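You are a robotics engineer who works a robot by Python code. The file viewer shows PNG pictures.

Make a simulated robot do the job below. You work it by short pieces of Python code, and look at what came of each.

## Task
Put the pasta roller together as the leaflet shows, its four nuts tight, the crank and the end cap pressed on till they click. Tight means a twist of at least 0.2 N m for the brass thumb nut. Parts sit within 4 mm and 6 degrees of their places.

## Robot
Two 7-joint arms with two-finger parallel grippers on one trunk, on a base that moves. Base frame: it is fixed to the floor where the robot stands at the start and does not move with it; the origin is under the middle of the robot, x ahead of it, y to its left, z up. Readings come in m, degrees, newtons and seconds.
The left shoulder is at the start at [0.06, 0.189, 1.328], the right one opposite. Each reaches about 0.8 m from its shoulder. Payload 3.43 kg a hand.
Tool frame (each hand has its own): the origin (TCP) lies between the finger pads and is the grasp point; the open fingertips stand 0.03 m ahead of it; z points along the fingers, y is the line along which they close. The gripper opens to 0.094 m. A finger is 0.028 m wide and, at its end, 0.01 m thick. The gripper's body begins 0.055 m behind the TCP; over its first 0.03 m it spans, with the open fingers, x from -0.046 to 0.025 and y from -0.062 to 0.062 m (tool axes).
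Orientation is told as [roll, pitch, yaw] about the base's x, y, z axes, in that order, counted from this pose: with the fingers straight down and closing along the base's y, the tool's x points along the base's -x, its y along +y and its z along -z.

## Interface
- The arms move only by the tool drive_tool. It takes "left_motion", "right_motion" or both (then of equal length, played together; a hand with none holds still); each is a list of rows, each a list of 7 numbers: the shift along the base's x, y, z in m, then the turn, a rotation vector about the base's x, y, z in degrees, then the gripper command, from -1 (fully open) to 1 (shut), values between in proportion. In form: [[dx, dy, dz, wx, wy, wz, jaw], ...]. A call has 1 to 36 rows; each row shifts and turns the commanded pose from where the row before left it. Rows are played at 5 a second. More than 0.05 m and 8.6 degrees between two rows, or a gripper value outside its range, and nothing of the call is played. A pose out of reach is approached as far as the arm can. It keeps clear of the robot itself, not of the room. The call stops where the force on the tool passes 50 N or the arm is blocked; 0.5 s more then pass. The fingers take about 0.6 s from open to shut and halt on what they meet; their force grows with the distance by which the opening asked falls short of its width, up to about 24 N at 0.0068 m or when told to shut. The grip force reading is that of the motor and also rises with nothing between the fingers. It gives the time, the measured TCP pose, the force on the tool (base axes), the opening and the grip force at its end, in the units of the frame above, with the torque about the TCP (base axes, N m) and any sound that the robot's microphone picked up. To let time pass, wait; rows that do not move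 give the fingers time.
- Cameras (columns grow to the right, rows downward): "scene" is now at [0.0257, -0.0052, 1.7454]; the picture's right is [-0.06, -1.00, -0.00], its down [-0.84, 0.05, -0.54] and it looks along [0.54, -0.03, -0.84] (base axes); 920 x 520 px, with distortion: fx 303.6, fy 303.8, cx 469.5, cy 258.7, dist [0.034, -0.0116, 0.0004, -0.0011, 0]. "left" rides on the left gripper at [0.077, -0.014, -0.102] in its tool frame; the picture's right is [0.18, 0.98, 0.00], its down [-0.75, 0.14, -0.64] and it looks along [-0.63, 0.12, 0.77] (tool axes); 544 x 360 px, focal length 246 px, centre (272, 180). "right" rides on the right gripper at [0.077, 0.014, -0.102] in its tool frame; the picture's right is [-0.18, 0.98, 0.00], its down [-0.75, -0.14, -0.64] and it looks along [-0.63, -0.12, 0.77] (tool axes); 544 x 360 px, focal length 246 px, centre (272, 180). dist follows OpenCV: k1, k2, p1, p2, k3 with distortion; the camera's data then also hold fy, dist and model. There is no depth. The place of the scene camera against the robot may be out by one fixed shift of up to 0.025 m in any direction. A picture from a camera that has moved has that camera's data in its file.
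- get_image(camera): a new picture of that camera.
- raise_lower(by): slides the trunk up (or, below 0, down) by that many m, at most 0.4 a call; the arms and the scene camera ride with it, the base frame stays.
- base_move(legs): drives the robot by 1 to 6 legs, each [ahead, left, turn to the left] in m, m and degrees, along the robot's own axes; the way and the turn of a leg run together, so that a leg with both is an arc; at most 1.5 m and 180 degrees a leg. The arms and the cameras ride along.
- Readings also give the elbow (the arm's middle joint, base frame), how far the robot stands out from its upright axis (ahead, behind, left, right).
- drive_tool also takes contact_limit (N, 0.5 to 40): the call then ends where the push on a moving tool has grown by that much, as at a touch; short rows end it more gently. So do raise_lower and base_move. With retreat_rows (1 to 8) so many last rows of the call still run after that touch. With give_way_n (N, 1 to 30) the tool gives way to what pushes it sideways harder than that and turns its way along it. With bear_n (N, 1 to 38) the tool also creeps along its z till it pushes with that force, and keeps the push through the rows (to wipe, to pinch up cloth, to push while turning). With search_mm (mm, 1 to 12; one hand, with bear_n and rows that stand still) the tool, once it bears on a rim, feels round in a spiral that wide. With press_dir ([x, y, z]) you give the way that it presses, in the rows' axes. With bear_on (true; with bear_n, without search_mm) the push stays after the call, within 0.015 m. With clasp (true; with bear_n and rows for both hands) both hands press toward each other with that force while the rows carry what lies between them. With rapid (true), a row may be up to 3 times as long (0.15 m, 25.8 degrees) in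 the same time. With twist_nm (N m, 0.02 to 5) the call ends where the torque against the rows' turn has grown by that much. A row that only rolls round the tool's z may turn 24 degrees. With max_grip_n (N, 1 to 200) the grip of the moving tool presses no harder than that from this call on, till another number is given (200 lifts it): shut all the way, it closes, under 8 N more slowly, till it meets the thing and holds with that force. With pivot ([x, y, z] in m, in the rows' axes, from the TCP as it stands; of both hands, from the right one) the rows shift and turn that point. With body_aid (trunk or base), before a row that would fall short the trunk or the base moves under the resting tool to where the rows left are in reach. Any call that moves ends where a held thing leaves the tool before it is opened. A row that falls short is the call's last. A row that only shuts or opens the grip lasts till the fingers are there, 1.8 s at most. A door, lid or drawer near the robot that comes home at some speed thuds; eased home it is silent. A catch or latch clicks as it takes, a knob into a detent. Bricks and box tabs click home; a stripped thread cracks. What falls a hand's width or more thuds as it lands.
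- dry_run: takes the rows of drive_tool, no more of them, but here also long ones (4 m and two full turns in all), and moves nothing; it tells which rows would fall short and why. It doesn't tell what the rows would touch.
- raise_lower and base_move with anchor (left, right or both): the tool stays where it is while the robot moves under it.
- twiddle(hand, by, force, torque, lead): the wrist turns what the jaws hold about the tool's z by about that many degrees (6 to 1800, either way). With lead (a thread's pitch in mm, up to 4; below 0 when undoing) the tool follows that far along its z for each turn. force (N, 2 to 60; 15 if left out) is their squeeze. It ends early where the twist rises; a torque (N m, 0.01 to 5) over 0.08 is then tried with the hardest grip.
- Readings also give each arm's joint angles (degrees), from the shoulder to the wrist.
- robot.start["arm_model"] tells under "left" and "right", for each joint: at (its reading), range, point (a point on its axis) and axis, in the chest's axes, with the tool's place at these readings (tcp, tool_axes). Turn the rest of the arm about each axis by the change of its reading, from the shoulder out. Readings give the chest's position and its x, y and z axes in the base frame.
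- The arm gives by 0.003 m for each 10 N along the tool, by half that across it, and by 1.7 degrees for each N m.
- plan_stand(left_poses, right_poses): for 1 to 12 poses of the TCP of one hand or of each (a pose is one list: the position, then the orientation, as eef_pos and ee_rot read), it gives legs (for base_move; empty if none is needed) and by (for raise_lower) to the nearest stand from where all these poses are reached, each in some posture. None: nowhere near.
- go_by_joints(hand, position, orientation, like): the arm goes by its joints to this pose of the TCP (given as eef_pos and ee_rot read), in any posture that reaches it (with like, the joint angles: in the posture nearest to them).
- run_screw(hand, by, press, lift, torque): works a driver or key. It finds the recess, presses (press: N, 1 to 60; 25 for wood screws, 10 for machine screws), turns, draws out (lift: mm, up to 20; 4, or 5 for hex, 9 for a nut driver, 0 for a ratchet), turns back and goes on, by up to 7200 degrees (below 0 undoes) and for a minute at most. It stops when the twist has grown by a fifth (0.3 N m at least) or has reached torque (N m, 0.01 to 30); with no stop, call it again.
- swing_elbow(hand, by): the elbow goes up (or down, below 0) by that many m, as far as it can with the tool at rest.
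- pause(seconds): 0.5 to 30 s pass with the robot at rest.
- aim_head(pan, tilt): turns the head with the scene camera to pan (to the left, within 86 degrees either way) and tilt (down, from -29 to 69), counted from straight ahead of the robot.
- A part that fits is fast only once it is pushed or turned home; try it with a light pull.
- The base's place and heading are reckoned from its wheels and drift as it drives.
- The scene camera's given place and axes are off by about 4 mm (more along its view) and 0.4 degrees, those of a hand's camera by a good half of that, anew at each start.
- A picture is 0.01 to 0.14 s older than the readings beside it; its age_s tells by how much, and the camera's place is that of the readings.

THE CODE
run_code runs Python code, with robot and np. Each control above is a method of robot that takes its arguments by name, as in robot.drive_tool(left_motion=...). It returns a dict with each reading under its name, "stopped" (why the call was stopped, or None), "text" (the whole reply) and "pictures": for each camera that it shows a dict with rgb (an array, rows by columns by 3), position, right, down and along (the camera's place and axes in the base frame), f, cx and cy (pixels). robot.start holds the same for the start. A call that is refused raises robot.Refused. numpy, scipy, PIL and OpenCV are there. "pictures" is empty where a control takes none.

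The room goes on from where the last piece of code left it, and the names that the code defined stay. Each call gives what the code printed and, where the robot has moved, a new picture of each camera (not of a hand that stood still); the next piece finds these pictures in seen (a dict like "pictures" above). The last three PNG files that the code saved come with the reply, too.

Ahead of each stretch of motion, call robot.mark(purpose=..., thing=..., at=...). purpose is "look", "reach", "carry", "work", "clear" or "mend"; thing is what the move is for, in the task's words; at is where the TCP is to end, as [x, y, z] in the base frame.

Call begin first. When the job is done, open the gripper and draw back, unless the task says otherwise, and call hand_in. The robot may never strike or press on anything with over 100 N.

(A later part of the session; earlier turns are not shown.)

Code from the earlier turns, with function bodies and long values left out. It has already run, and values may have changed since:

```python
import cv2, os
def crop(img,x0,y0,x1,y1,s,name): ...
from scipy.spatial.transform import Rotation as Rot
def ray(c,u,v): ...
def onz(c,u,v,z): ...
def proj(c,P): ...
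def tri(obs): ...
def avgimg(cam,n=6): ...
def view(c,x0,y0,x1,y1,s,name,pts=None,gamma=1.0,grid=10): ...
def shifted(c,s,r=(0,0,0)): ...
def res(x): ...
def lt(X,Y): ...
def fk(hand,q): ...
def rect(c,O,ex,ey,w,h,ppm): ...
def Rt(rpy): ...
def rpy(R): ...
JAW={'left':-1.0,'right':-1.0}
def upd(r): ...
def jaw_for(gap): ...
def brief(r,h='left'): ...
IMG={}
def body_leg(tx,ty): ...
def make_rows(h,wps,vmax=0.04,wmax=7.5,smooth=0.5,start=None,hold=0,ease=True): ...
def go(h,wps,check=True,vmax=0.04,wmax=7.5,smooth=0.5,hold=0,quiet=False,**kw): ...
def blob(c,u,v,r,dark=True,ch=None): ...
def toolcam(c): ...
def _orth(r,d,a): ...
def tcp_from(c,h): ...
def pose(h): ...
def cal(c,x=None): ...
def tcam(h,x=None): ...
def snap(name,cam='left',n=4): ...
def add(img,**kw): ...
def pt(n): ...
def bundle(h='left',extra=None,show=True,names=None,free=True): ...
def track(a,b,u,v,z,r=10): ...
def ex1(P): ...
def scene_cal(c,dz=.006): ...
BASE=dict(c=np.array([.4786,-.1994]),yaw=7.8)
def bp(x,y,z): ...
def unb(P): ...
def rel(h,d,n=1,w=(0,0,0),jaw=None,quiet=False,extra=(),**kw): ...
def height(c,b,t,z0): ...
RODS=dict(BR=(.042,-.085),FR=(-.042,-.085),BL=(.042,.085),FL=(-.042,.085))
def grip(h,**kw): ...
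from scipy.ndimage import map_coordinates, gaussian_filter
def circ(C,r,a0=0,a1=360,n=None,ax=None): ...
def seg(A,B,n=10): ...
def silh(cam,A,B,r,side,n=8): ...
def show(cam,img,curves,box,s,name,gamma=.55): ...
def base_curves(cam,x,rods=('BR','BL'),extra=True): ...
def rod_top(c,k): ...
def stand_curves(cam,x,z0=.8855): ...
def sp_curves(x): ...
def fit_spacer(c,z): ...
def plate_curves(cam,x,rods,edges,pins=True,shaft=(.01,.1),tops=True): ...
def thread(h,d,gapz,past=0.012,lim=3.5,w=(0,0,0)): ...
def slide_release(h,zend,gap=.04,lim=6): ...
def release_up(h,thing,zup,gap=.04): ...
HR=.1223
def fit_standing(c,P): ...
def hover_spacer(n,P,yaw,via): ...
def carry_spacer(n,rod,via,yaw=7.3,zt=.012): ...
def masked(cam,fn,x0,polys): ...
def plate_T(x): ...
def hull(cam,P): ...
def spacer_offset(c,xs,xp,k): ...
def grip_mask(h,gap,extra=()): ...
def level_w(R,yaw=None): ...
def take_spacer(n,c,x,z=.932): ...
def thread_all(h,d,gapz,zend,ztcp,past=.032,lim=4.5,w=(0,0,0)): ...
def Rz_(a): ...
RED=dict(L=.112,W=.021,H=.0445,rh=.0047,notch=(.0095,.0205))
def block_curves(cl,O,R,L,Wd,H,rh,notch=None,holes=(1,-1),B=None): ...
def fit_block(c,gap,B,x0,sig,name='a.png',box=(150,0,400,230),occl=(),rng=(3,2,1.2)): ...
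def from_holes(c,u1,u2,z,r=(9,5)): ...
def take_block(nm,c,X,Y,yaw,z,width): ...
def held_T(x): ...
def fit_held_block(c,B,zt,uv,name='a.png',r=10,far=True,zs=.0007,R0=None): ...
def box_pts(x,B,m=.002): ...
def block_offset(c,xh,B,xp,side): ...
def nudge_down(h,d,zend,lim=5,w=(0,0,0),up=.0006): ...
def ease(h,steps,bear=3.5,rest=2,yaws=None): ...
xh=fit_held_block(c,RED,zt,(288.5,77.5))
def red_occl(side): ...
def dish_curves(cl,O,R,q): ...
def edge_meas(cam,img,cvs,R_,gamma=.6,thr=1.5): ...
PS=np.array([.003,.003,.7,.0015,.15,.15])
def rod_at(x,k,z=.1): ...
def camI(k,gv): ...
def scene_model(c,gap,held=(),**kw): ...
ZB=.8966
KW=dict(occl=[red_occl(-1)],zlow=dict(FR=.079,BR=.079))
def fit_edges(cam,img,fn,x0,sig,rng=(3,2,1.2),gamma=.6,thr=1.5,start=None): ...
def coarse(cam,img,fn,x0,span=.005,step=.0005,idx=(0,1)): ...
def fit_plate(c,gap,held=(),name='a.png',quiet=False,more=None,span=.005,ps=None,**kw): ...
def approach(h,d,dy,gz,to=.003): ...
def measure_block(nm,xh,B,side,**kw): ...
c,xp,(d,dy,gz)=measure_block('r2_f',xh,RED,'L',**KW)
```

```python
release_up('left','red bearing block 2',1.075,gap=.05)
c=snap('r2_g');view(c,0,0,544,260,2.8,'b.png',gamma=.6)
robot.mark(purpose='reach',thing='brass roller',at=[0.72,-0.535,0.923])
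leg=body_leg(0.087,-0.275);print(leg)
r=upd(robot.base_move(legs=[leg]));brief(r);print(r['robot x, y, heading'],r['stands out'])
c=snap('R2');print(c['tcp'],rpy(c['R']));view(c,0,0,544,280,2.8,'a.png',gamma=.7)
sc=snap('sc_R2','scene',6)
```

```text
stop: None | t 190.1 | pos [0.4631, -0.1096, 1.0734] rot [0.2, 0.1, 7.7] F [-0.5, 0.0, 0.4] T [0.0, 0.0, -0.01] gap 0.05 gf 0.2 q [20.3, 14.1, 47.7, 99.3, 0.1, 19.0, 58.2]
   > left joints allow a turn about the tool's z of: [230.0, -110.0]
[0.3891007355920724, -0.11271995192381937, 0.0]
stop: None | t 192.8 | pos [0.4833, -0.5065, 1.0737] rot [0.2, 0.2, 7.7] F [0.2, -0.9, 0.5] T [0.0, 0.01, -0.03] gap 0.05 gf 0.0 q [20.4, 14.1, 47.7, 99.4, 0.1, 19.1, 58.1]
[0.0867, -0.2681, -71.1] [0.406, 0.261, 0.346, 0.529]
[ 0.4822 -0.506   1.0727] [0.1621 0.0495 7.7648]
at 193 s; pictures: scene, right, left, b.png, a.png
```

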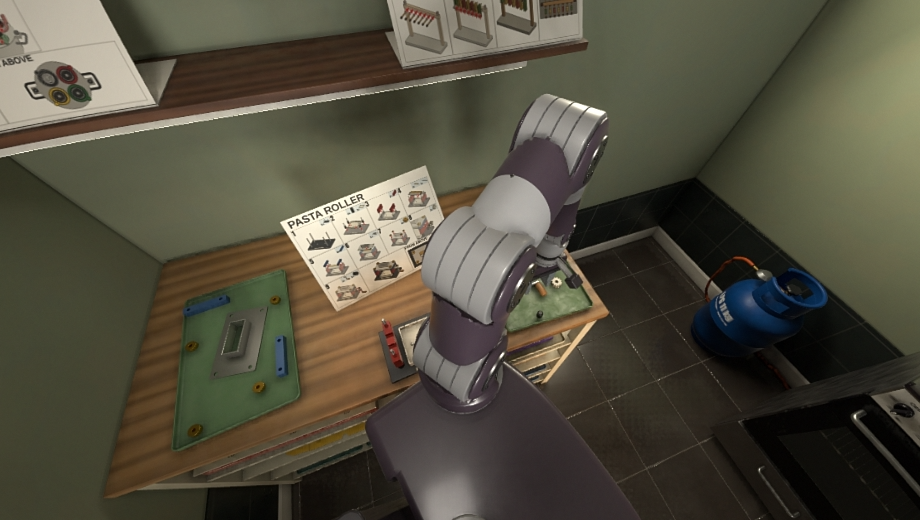

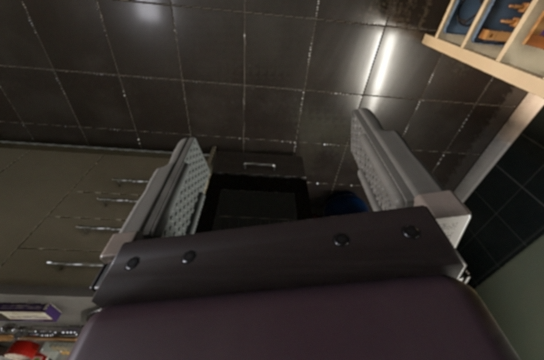

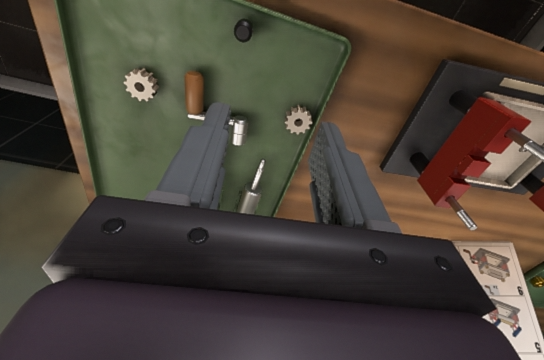

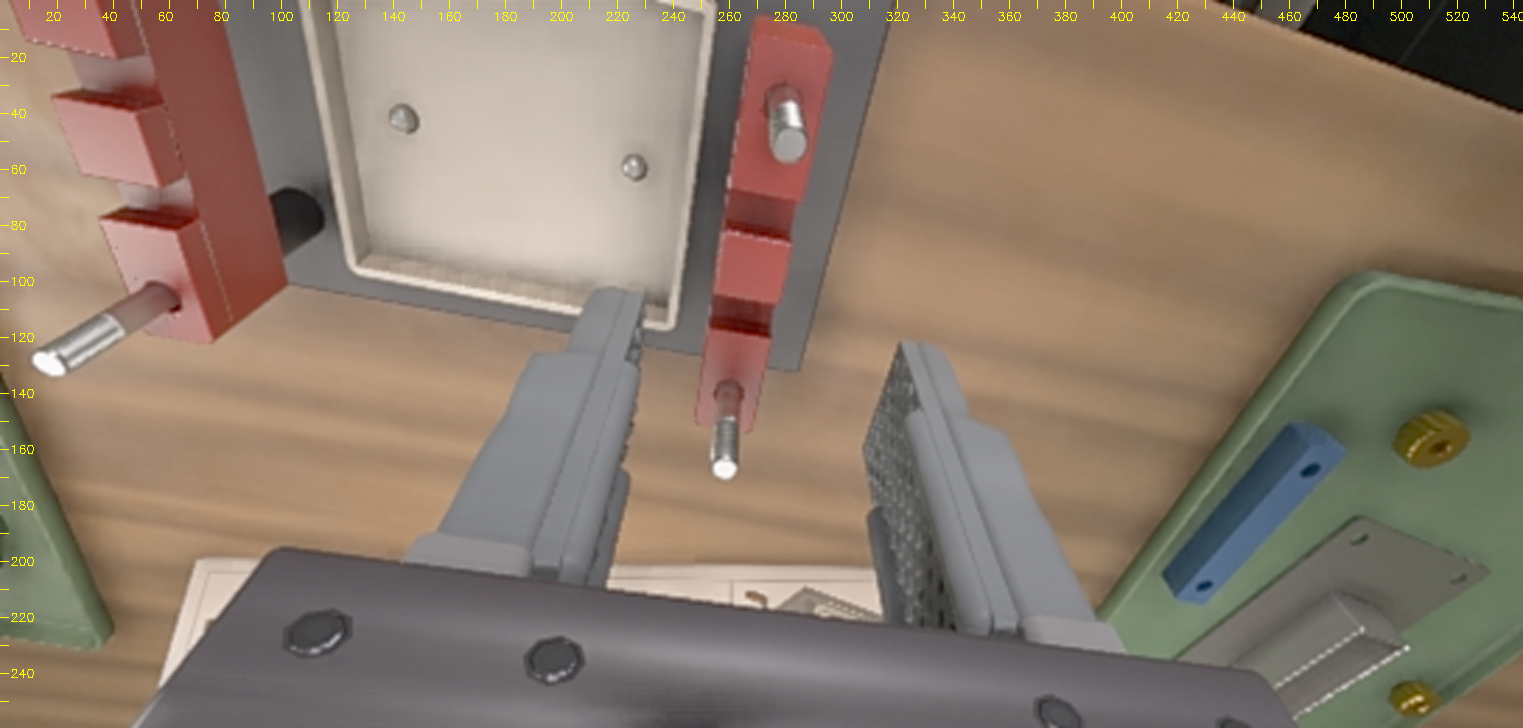

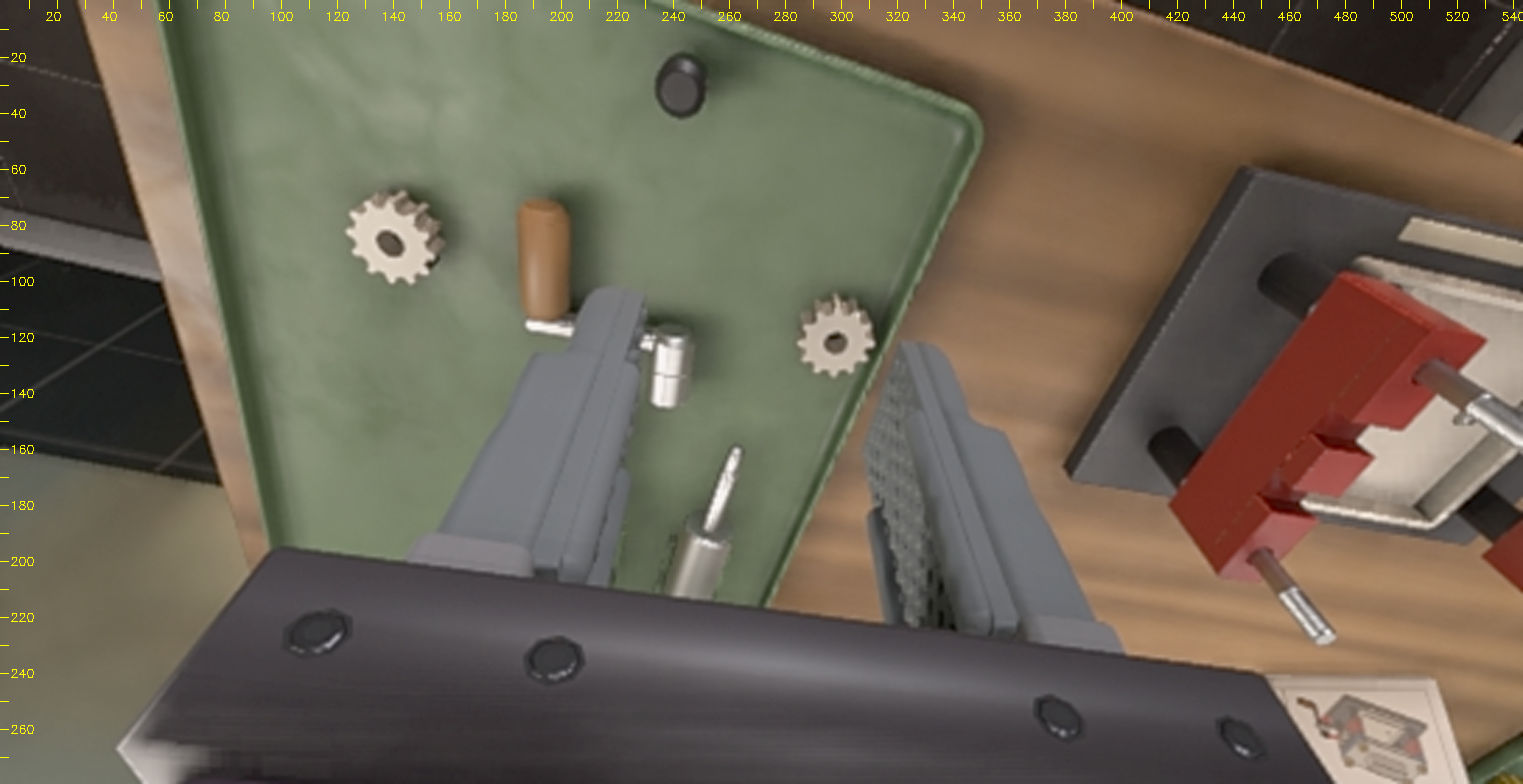

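```python
KW=dict(occl=[red_occl(-1),red_occl(1)],zlow={k:.08 for k in RODS})
def kw_red(): return dict(occl=[red_occl(-1),red_occl(1)],zlow={k:.08 for k in RODS})
c=cal(IMG['R2']);print(onz(c,473.3,227.3,ZB+HR),bp(.042,-.085,0))
BASE['c']=BASE['c']+(onz(c,473.3,227.3,ZB+HR)-bp(.042,-.085,0))[:2]
xp=fit_plate(c,.05,[],name='b.png',**kw_red())
BASE['c']=xp[:2];BASE['yaw']=xp[2]
def roller_curves(cam,x,ends=(1,1),shaft=True):
    """x: centre X,Y,Z, yaw (from long-shaft end to short end), pitch, barrel length, radius, shaft radius"""
    C=np.array(x[:3]);R=Rot.from_euler('yz',[x[4],x[3]],degrees=True).as_matrix();u=R[:,0];L,r,rs=x[5:8]
    A=C-u*L/2;Bq=C+u*L/2;cv=[silh(cam,A+u*.004,Bq-u*.004,r,s,24) for s in(1,-1)]
    v=cam['position']-C;v-=u*(v@u);v/=np.linalg.norm(v);w=np.cross(u,v)
    for e,P,sg in((ends[0],A,-1),(ends[1],Bq,1)):
        if e:
            facing=sg*((cam['position']-P)@u)>0
            for a0,a1 in((-70,-35),(35,70)): cv.append(circ(P,r-.0003,a0,a1,4,ax=(-v if facing else v,w)))
            if not facing: cv.append(circ(P,r-.0003,-20,20,4,ax=(v,w)))
    if shaft: cv+=[silh(cam,A-u*.006,A-u*.036,rs,s,8) for s in(1,-1)]
    return cv
k=cal(IMG['R1']);F=[]
for nm,X in(('brass',[.7285,-.5338,.8995,1.3,0,.147,.014,.005]),('steel',[.727,-.474,.8995,1.3,0,.147,.014,.005])):
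    fn=lambda x:roller_curves(k,x);x0=coarse(k,k['rgb'],fn,X,.004)
    x,rms,n,N=fit_edges(k,k['rgb'],fn,x0,[.002,.002,.0002,1,.01,.003,.001,.001],rng=(2,1.5,1.2));print(nm,(x*[1e3,1e3,1e3,1,1,1e3,1e3,1e3]).round(2),rms,n,N);F+=fn(x)
show(k,k['rgb'],F,(280,0,460,130),8,'a.png',gamma=.8)
for uv in[(293.5,49),(302,54.5),(410,122),(319.5,2),(328.5,8.5),(442,89)]: print(onz(k,*uv,.8995))
```

```text
[ 0.5299 -0.2825  1.0189] [ 0.5281 -0.2734  0.    ]
plate [ 479.23 -201.24    7.06  895.65    0.03   -0.04] 0.15 50 50
brass [ 726.6  -532.5   899.49    1.41    0.    143.13   14.16    4.04] 0.43782968795739613 75 84
steel [ 723.78 -468.9   899.5     1.32   -0.    147.84   12.78    5.81] 0.4622949640248106 73 84
[ 0.5999 -0.5364  0.8995]
[ 0.6138 -0.5363  0.8995]
[ 0.8254 -0.532   0.8995]
[ 0.5991 -0.477   0.8995]
[ 0.6127 -0.4767  0.8995]
[ 0.8232 -0.4709  0.8995]
at 193 s; pictures: b.png, a.png
```

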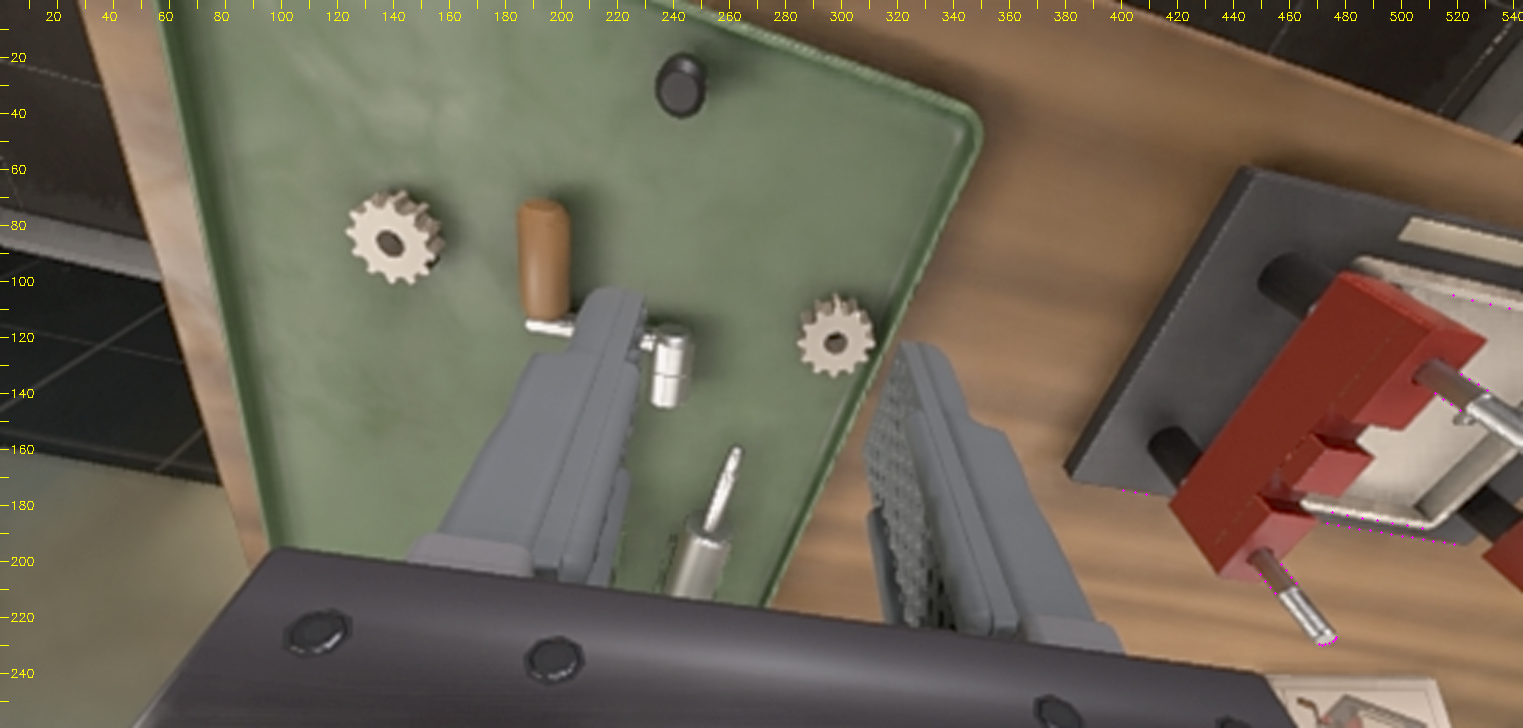

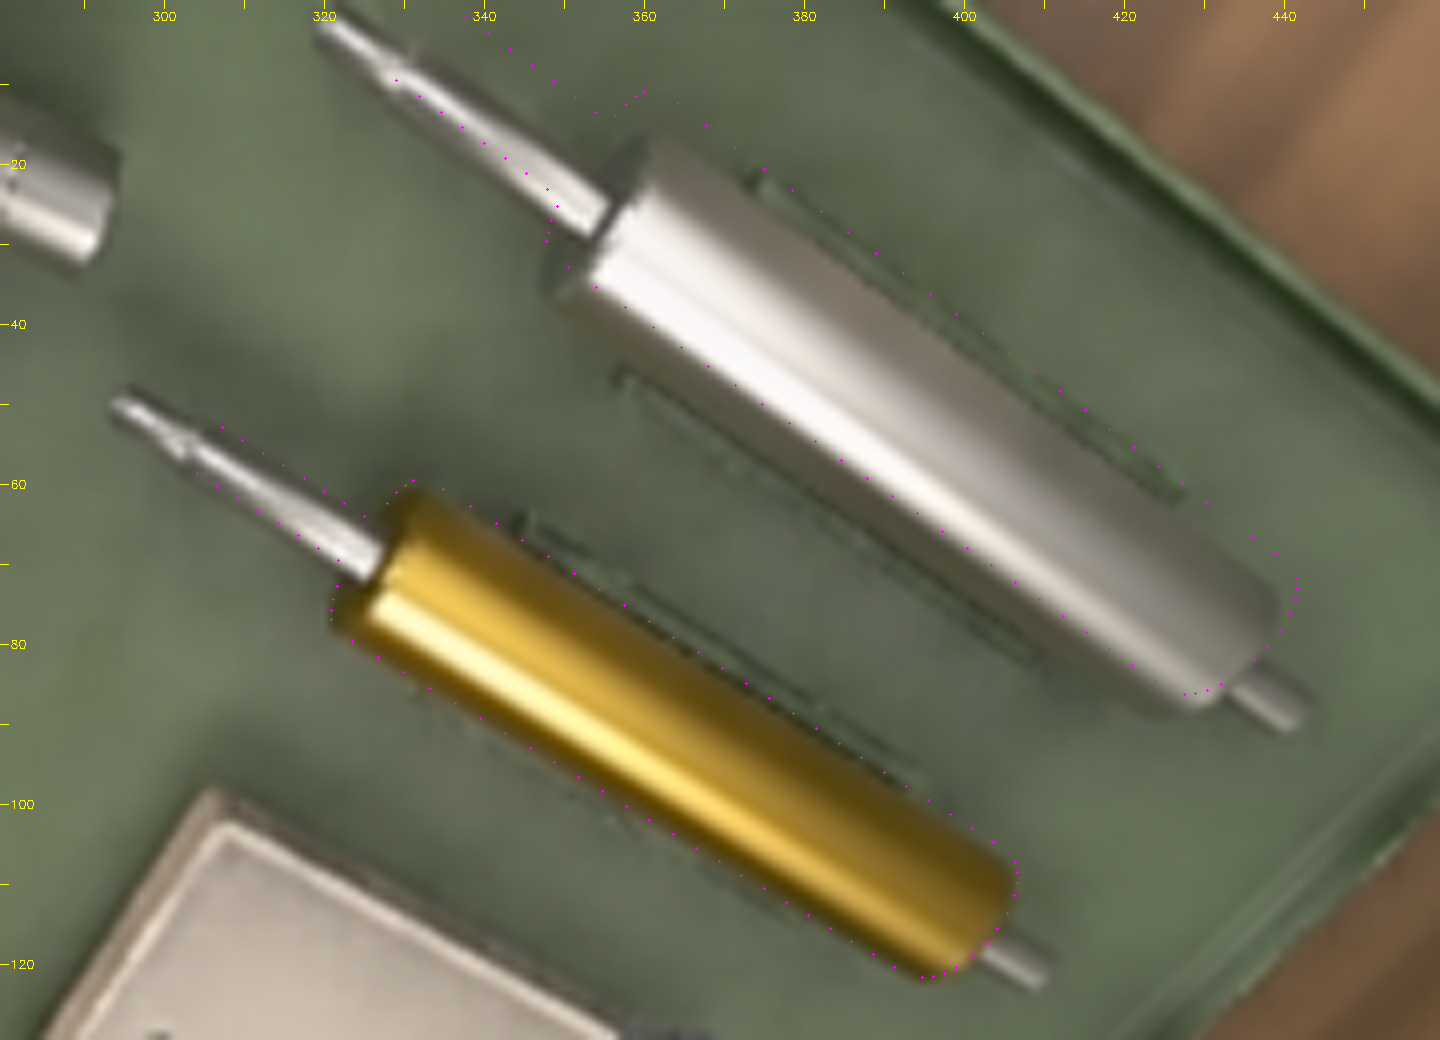

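```python
r=go('left',[([.62,-.525,1.05],[0,0,3],jaw_for(.046)),([.719,-.533,1.0],[0,0,1.3]),([.719,-.533,.975],None,None,.02)])
c=snap('br_a');print(c['tcp'],rpy(c['R']));view(c,200,0,440,220,6,'a.png',gamma=.7)
def yellow(c):
    a=c['rgb'].astype(float)+8;return ((a[...,0]-a[...,2])/(a[...,0]+a[...,2])*255).clip(0,255)
Y=yellow(c);Y3=np.repeat(Y[...,None],3,2).astype(np.uint8);view(Y3,200,0,440,220,6,'b.png')
```

```text
stop: None | t 195.0 | pos [0.7184, -0.5347, 0.9766] rot [0.0, 0.2, 1.2] F [0.2, 0.7, -0.2] T [0.0, -0.03, 0.0] gap 0.0466 gf 0.0 q [39.3, 65.3, 24.1, 48.1, 0.3, 42.6, 32.6]
   > left joints allow a turn about the tool's z of: [200.0, -140.0]
[ 0.7189 -0.5332  0.9763] [-0.0261  0.0774  1.2823]
at 195 s; pictures: scene, left, a.png, b.png
```

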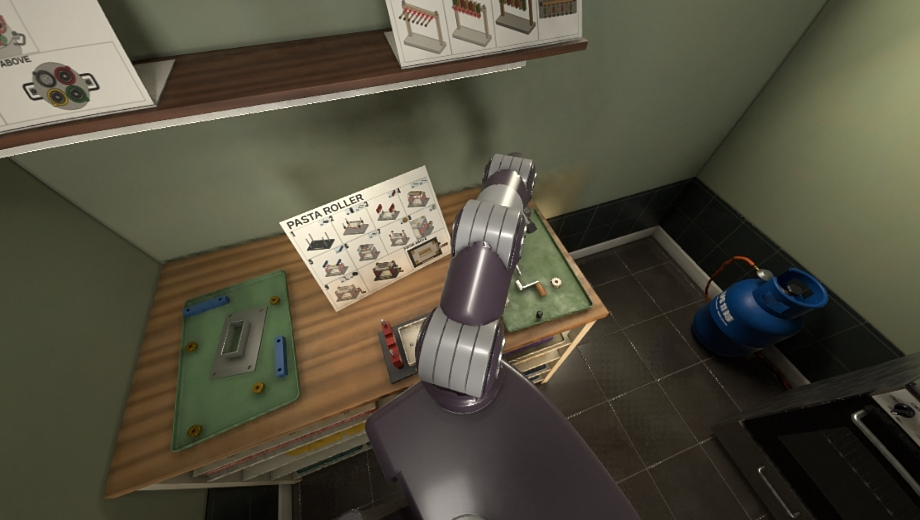

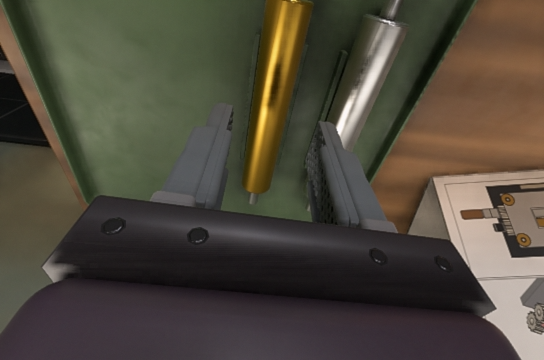

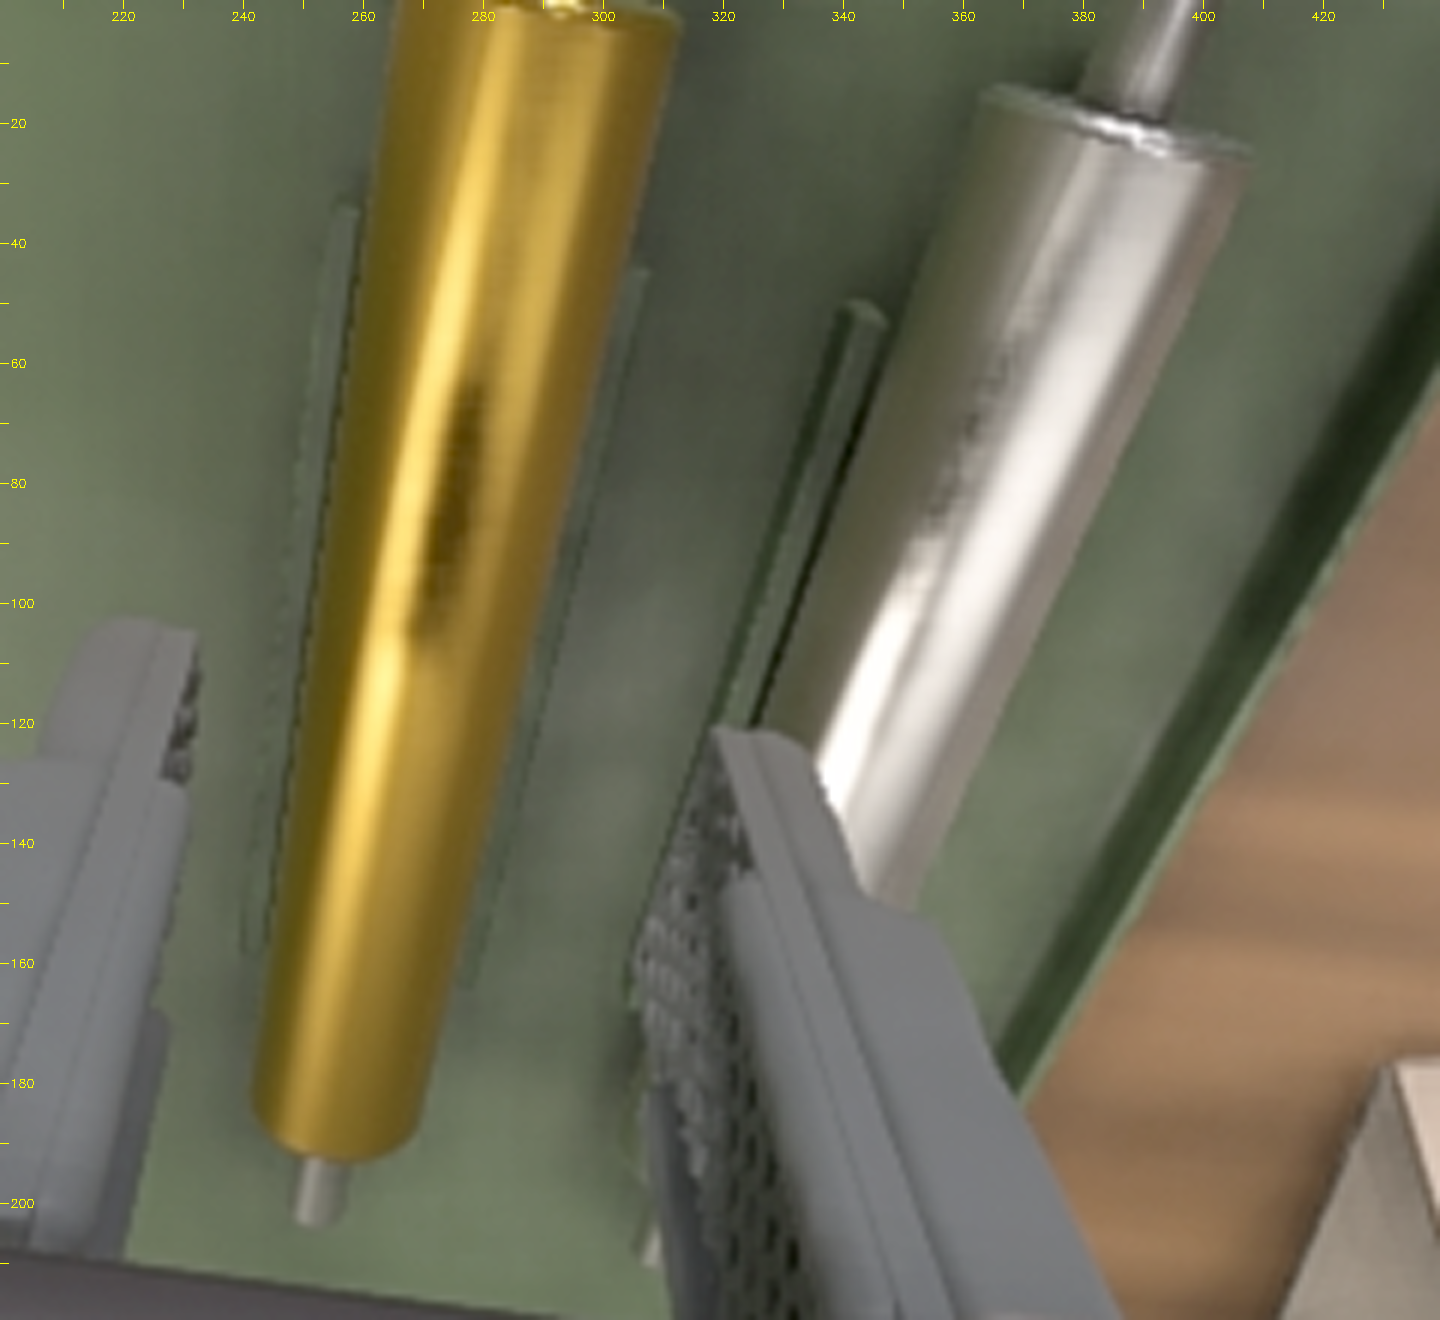

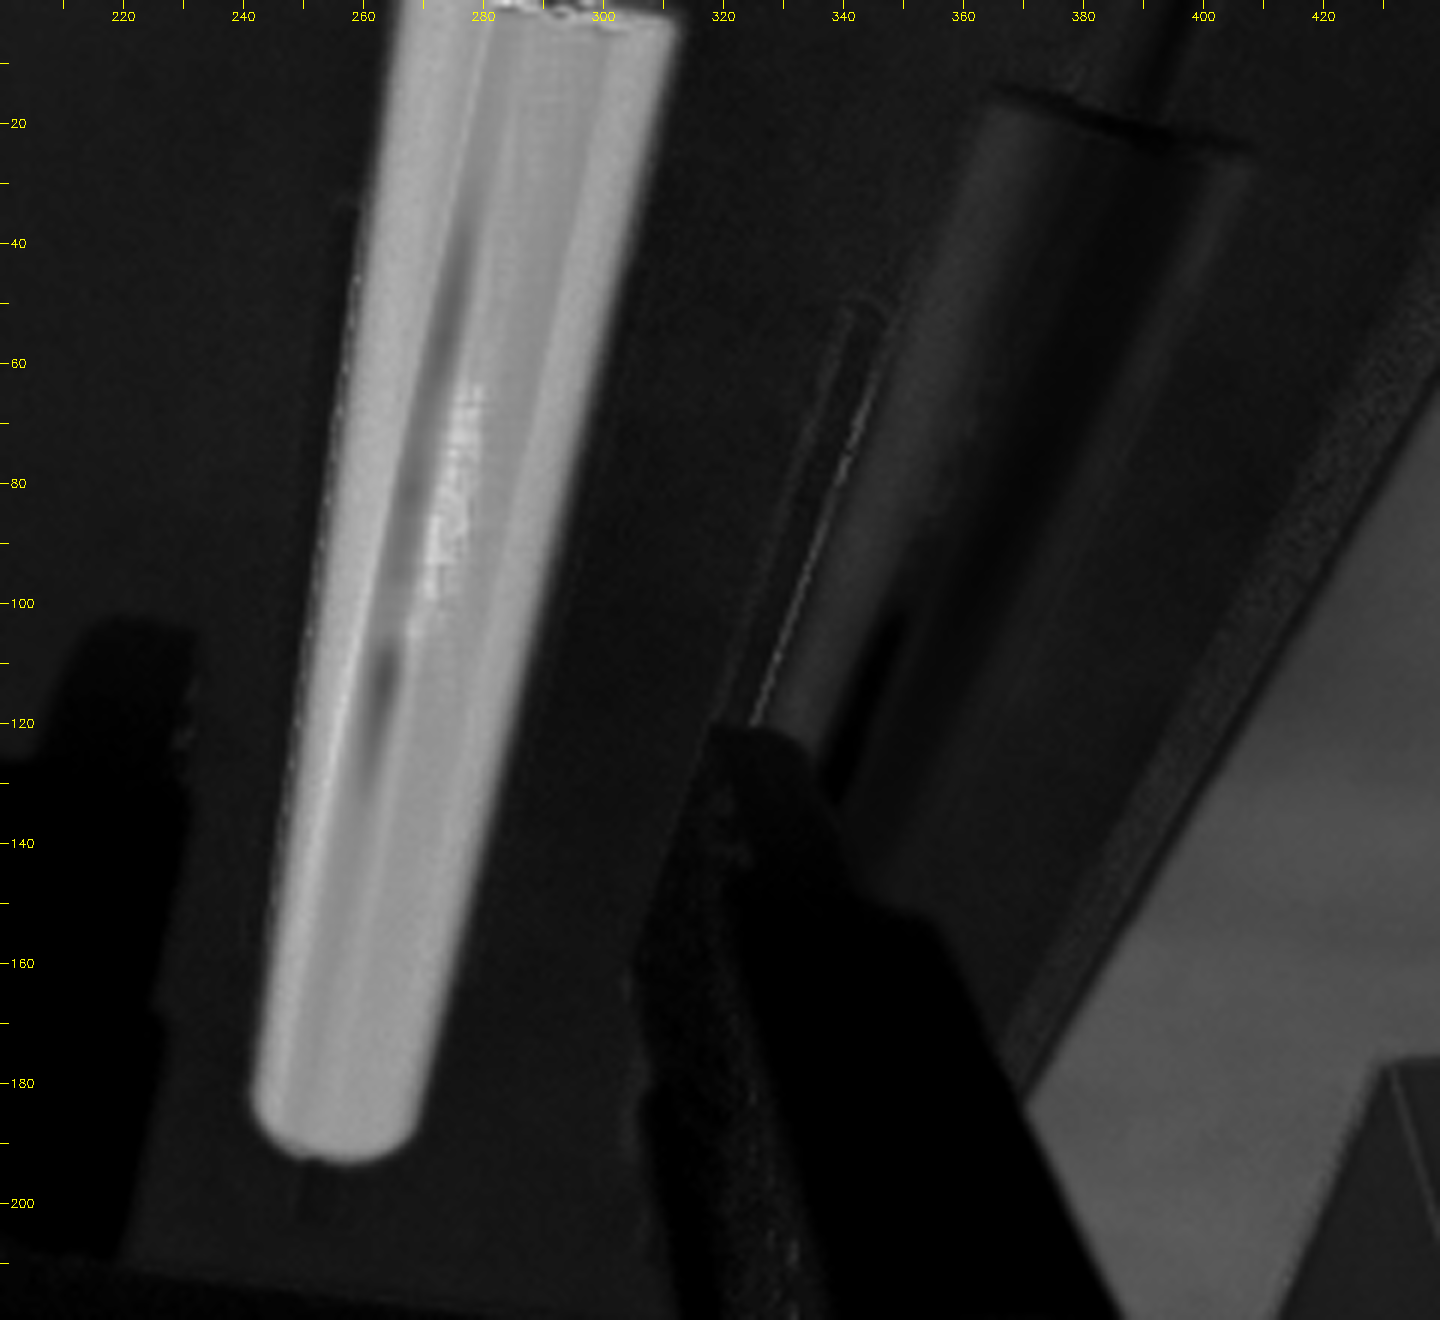

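```python
fn=lambda x:roller_curves(c,x,ends=(0,1),shaft=False)
x,rms,n,N=fit_edges(c,Y3,fn,[.727,-.533,.8995,1.3,0,.144,.014,.005],[.003,.003,.0002,1,.01,.0002,.001,.001],rng=(4,2,1.2),gamma=1);print((x*[1e3,1e3,1e3,1,1,1e3,1e3,1e3]).round(2),rms,n,N)
print('near end',onz(c,312.7,3,.8995),onz(c,293,1,.9135),'steel',onz(c,363,14.3,.8995),onz(c,408.3,24.3,.8995))
u=Rz_(x[3])[:,0];G=np.array(x[:3])-u*.007
d=np.array([G[0],G[1],.9235])-c['tcp'];w=level_w(c['R'],x[3])*.9;j=JAW['left']
rows=[[d[0]*.7,d[1]*.7,d[2]*.35,*w,j],[d[0]*.3,d[1]*.3,d[2]*.35,0,0,0,jaw_for(.042)],[0,0,d[2]*.15,0,0,0,jaw_for(.04)]]
r=upd(robot.drive_tool(left_motion=[[float(v) for v in q] for q in rows]));JAW['left']=jaw_for(.04)
p,R=pose('left');print(p)
r=rel('left',[0,0,.9235-p[2]],3,contact_limit=4)
c=snap('br_b');print(c['tcp'],rpy(c['R']));view(c,200,0,440,220,6,'a.png',gamma=.7)
```

```text
[ 726.91 -533.74  899.5     1.46    0.    144.     13.1     5.  ] 0.17595029347543417 60 60
near end [ 0.654  -0.5221  0.8995] [ 0.6547 -0.5348  0.9135] steel [ 0.6531 -0.4909  0.8995] [ 0.6522 -0.4616  0.8995]
[ 0.7199 -0.5361  0.931 ]
stop: None | t 197.7 | pos [0.7204, -0.5351, 0.9232] rot [0.1, 0.0, 1.1] F [0.4, 0.5, 0.5] T [0.0, 0.04, 0.03] gap 0.0397 gf 0.0 q [39.3, 76.3, 21.1, 40.8, 0.0, 41.6, 32.9]
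   > left joints allow a turn about the tool's z of: [200.0, -130.0]
[ 0.721  -0.5351  0.924 ] [ 0.0849 -0.2285  1.2099]
at 198 s; pictures: scene, left, a.png
```

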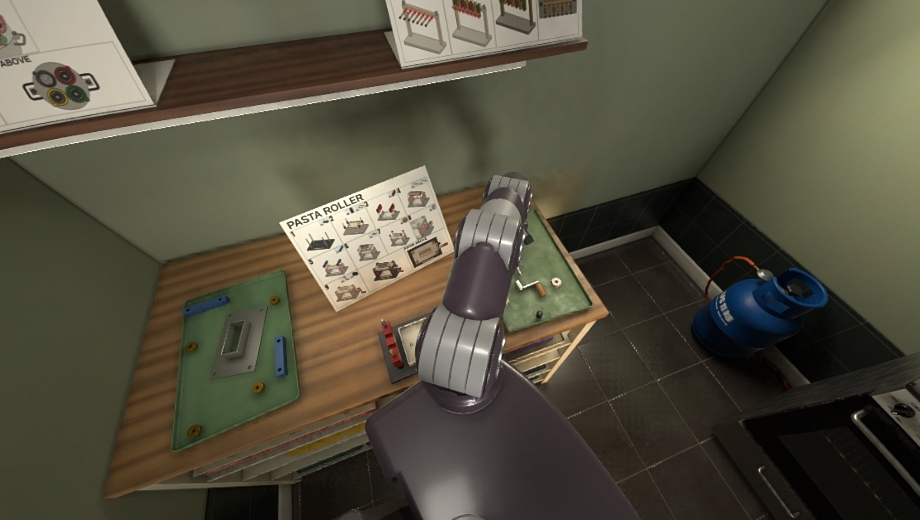

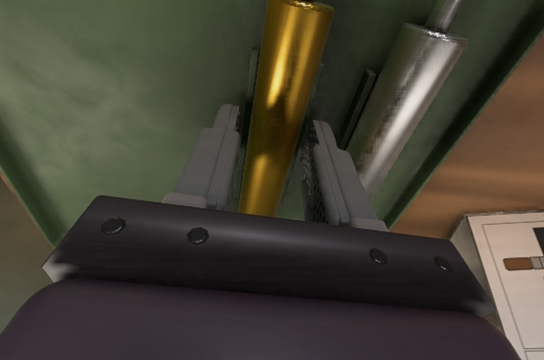

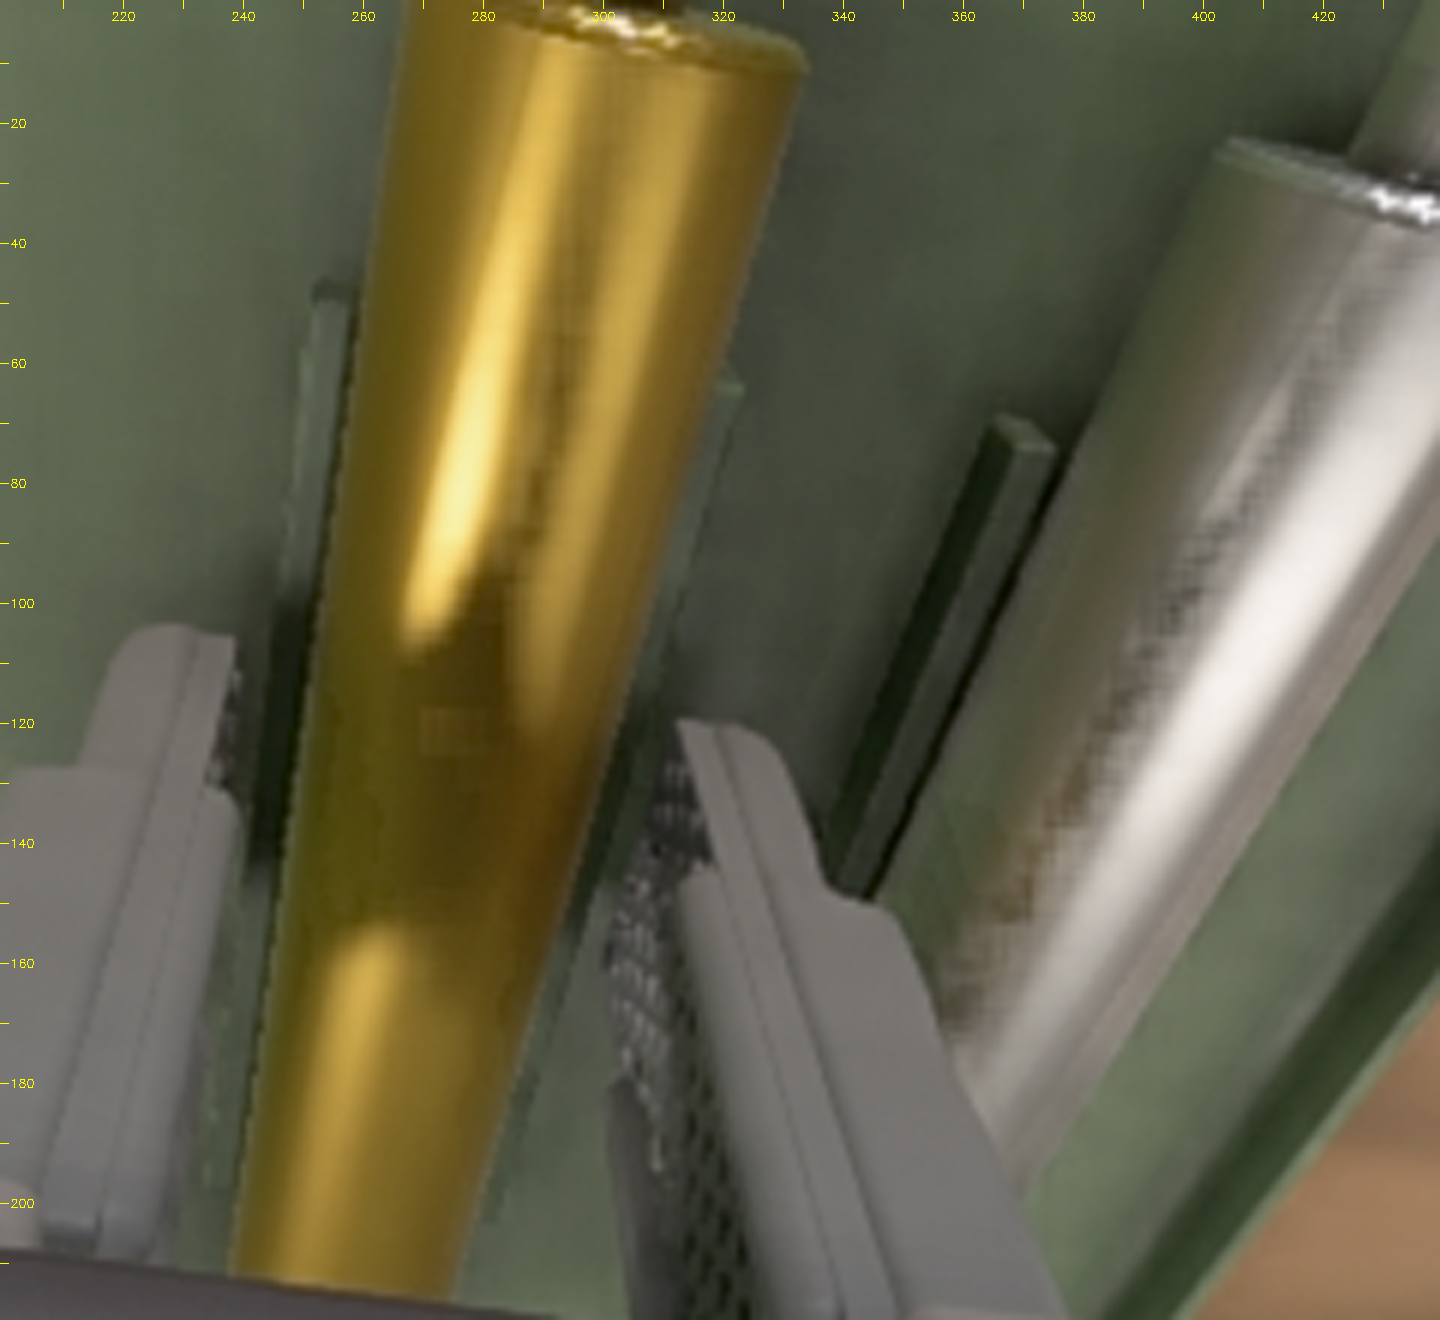

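```python
print(height(c,(366,68.5),(369.8,73),.8855))
r=rel('left',[0,0.0005,-0.0007],1,jaw=jaw_for(.032),extra=[[0,0,0,0,0,0,1]])
def fit_held_roller(c,img=None,x0=None,name='a.png',gamma=1,rng=(3,2,1.2)):
    tc=tcam('left');img=np.repeat(yellow(c)[...,None],3,2).astype(np.uint8) if img is None else img
    def fn(x):
        # x: near-end x, y, z, yaw, pitch, radius
        A=np.array(x[:3]);u=Rot.from_euler('yz',[x[4],x[3]],degrees=True).as_matrix()@np.array([-1.,0,0])
        return [silh(tc,A+u*.004,A+u*.046,x[5],s,16) for s in(1,-1)]+[silh(tc,A+u*.088,A+u*.118,x[5],-1,8)]
    x,rms,n,N=fit_edges(tc,img,fn,x0,[1e-6,.001,.0005,.5,.7,.0005],rng=rng,gamma=gamma);print('held roller',(x*[1e3,1e3,1e3,1,1,1e3]).round(2),round(rms,2),n,N)
    show(tc,c['rgb'],fn(x),(215,0,365,220),6,name,gamma=.7);return x
c=snap('br_c');zt=(c['tcp'][2]+r['left_eef_pos'][2])/2-.899;print(zt)
B=bp(.015,0,0)
robot.mark(purpose='carry',thing='brass roller',at=[float(B[0]),float(B[1]),0.994])
r=rel('left',[0,0,.01],1,extra=[[0,0,.02,0,0,0,1]])
c2=snap('br_d')
x1=fit_held_roller(c,x0=[.066,0,zt,0,0,.0133],name='b.png');x2=fit_held_roller(c2,x0=x1)
```

```text
(array([ 0.6759, -0.4931,  0.8855]), np.float64(0.8924999999999992), np.float64(0.00019337402843869702))
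stop: None | t 198.7 | pos [0.7207, -0.5363, 0.922] rot [0.1, -0.1, 1.5] F [0.4, -1.5, 0.5] T [-0.01, 0.0, -0.02] gap 0.0362 gf 23.6 q [39.2, 76.5, 21.1, 40.7, -0.1, 41.6, 33.3]
   > left joints allow a turn about the tool's z of: [200.0, -130.0]
0.02348454288460433
stop: None | t 199.7 | pos [0.7203, -0.5353, 0.9521] rot [0.1, 0.1, 1.4] F [0.6, -0.2, -3.3] T [-0.01, 0.07, -0.02] gap 0.0264 gf 23.6 q [39.2, 70.2, 22.8, 45.0, -0.1, 42.2, 33.4]
   > left joints allow a turn about the tool's z of: [200.0, -130.0]
held roller [66.   -0.05 23.4   0.52 -0.11 14.04] 0.34 37 40
held roller [66.   -0.2  23.45  0.62 -0.41 13.67] 0.47 30 40
at 200 s; pictures: scene, left, b.png, a.png
```

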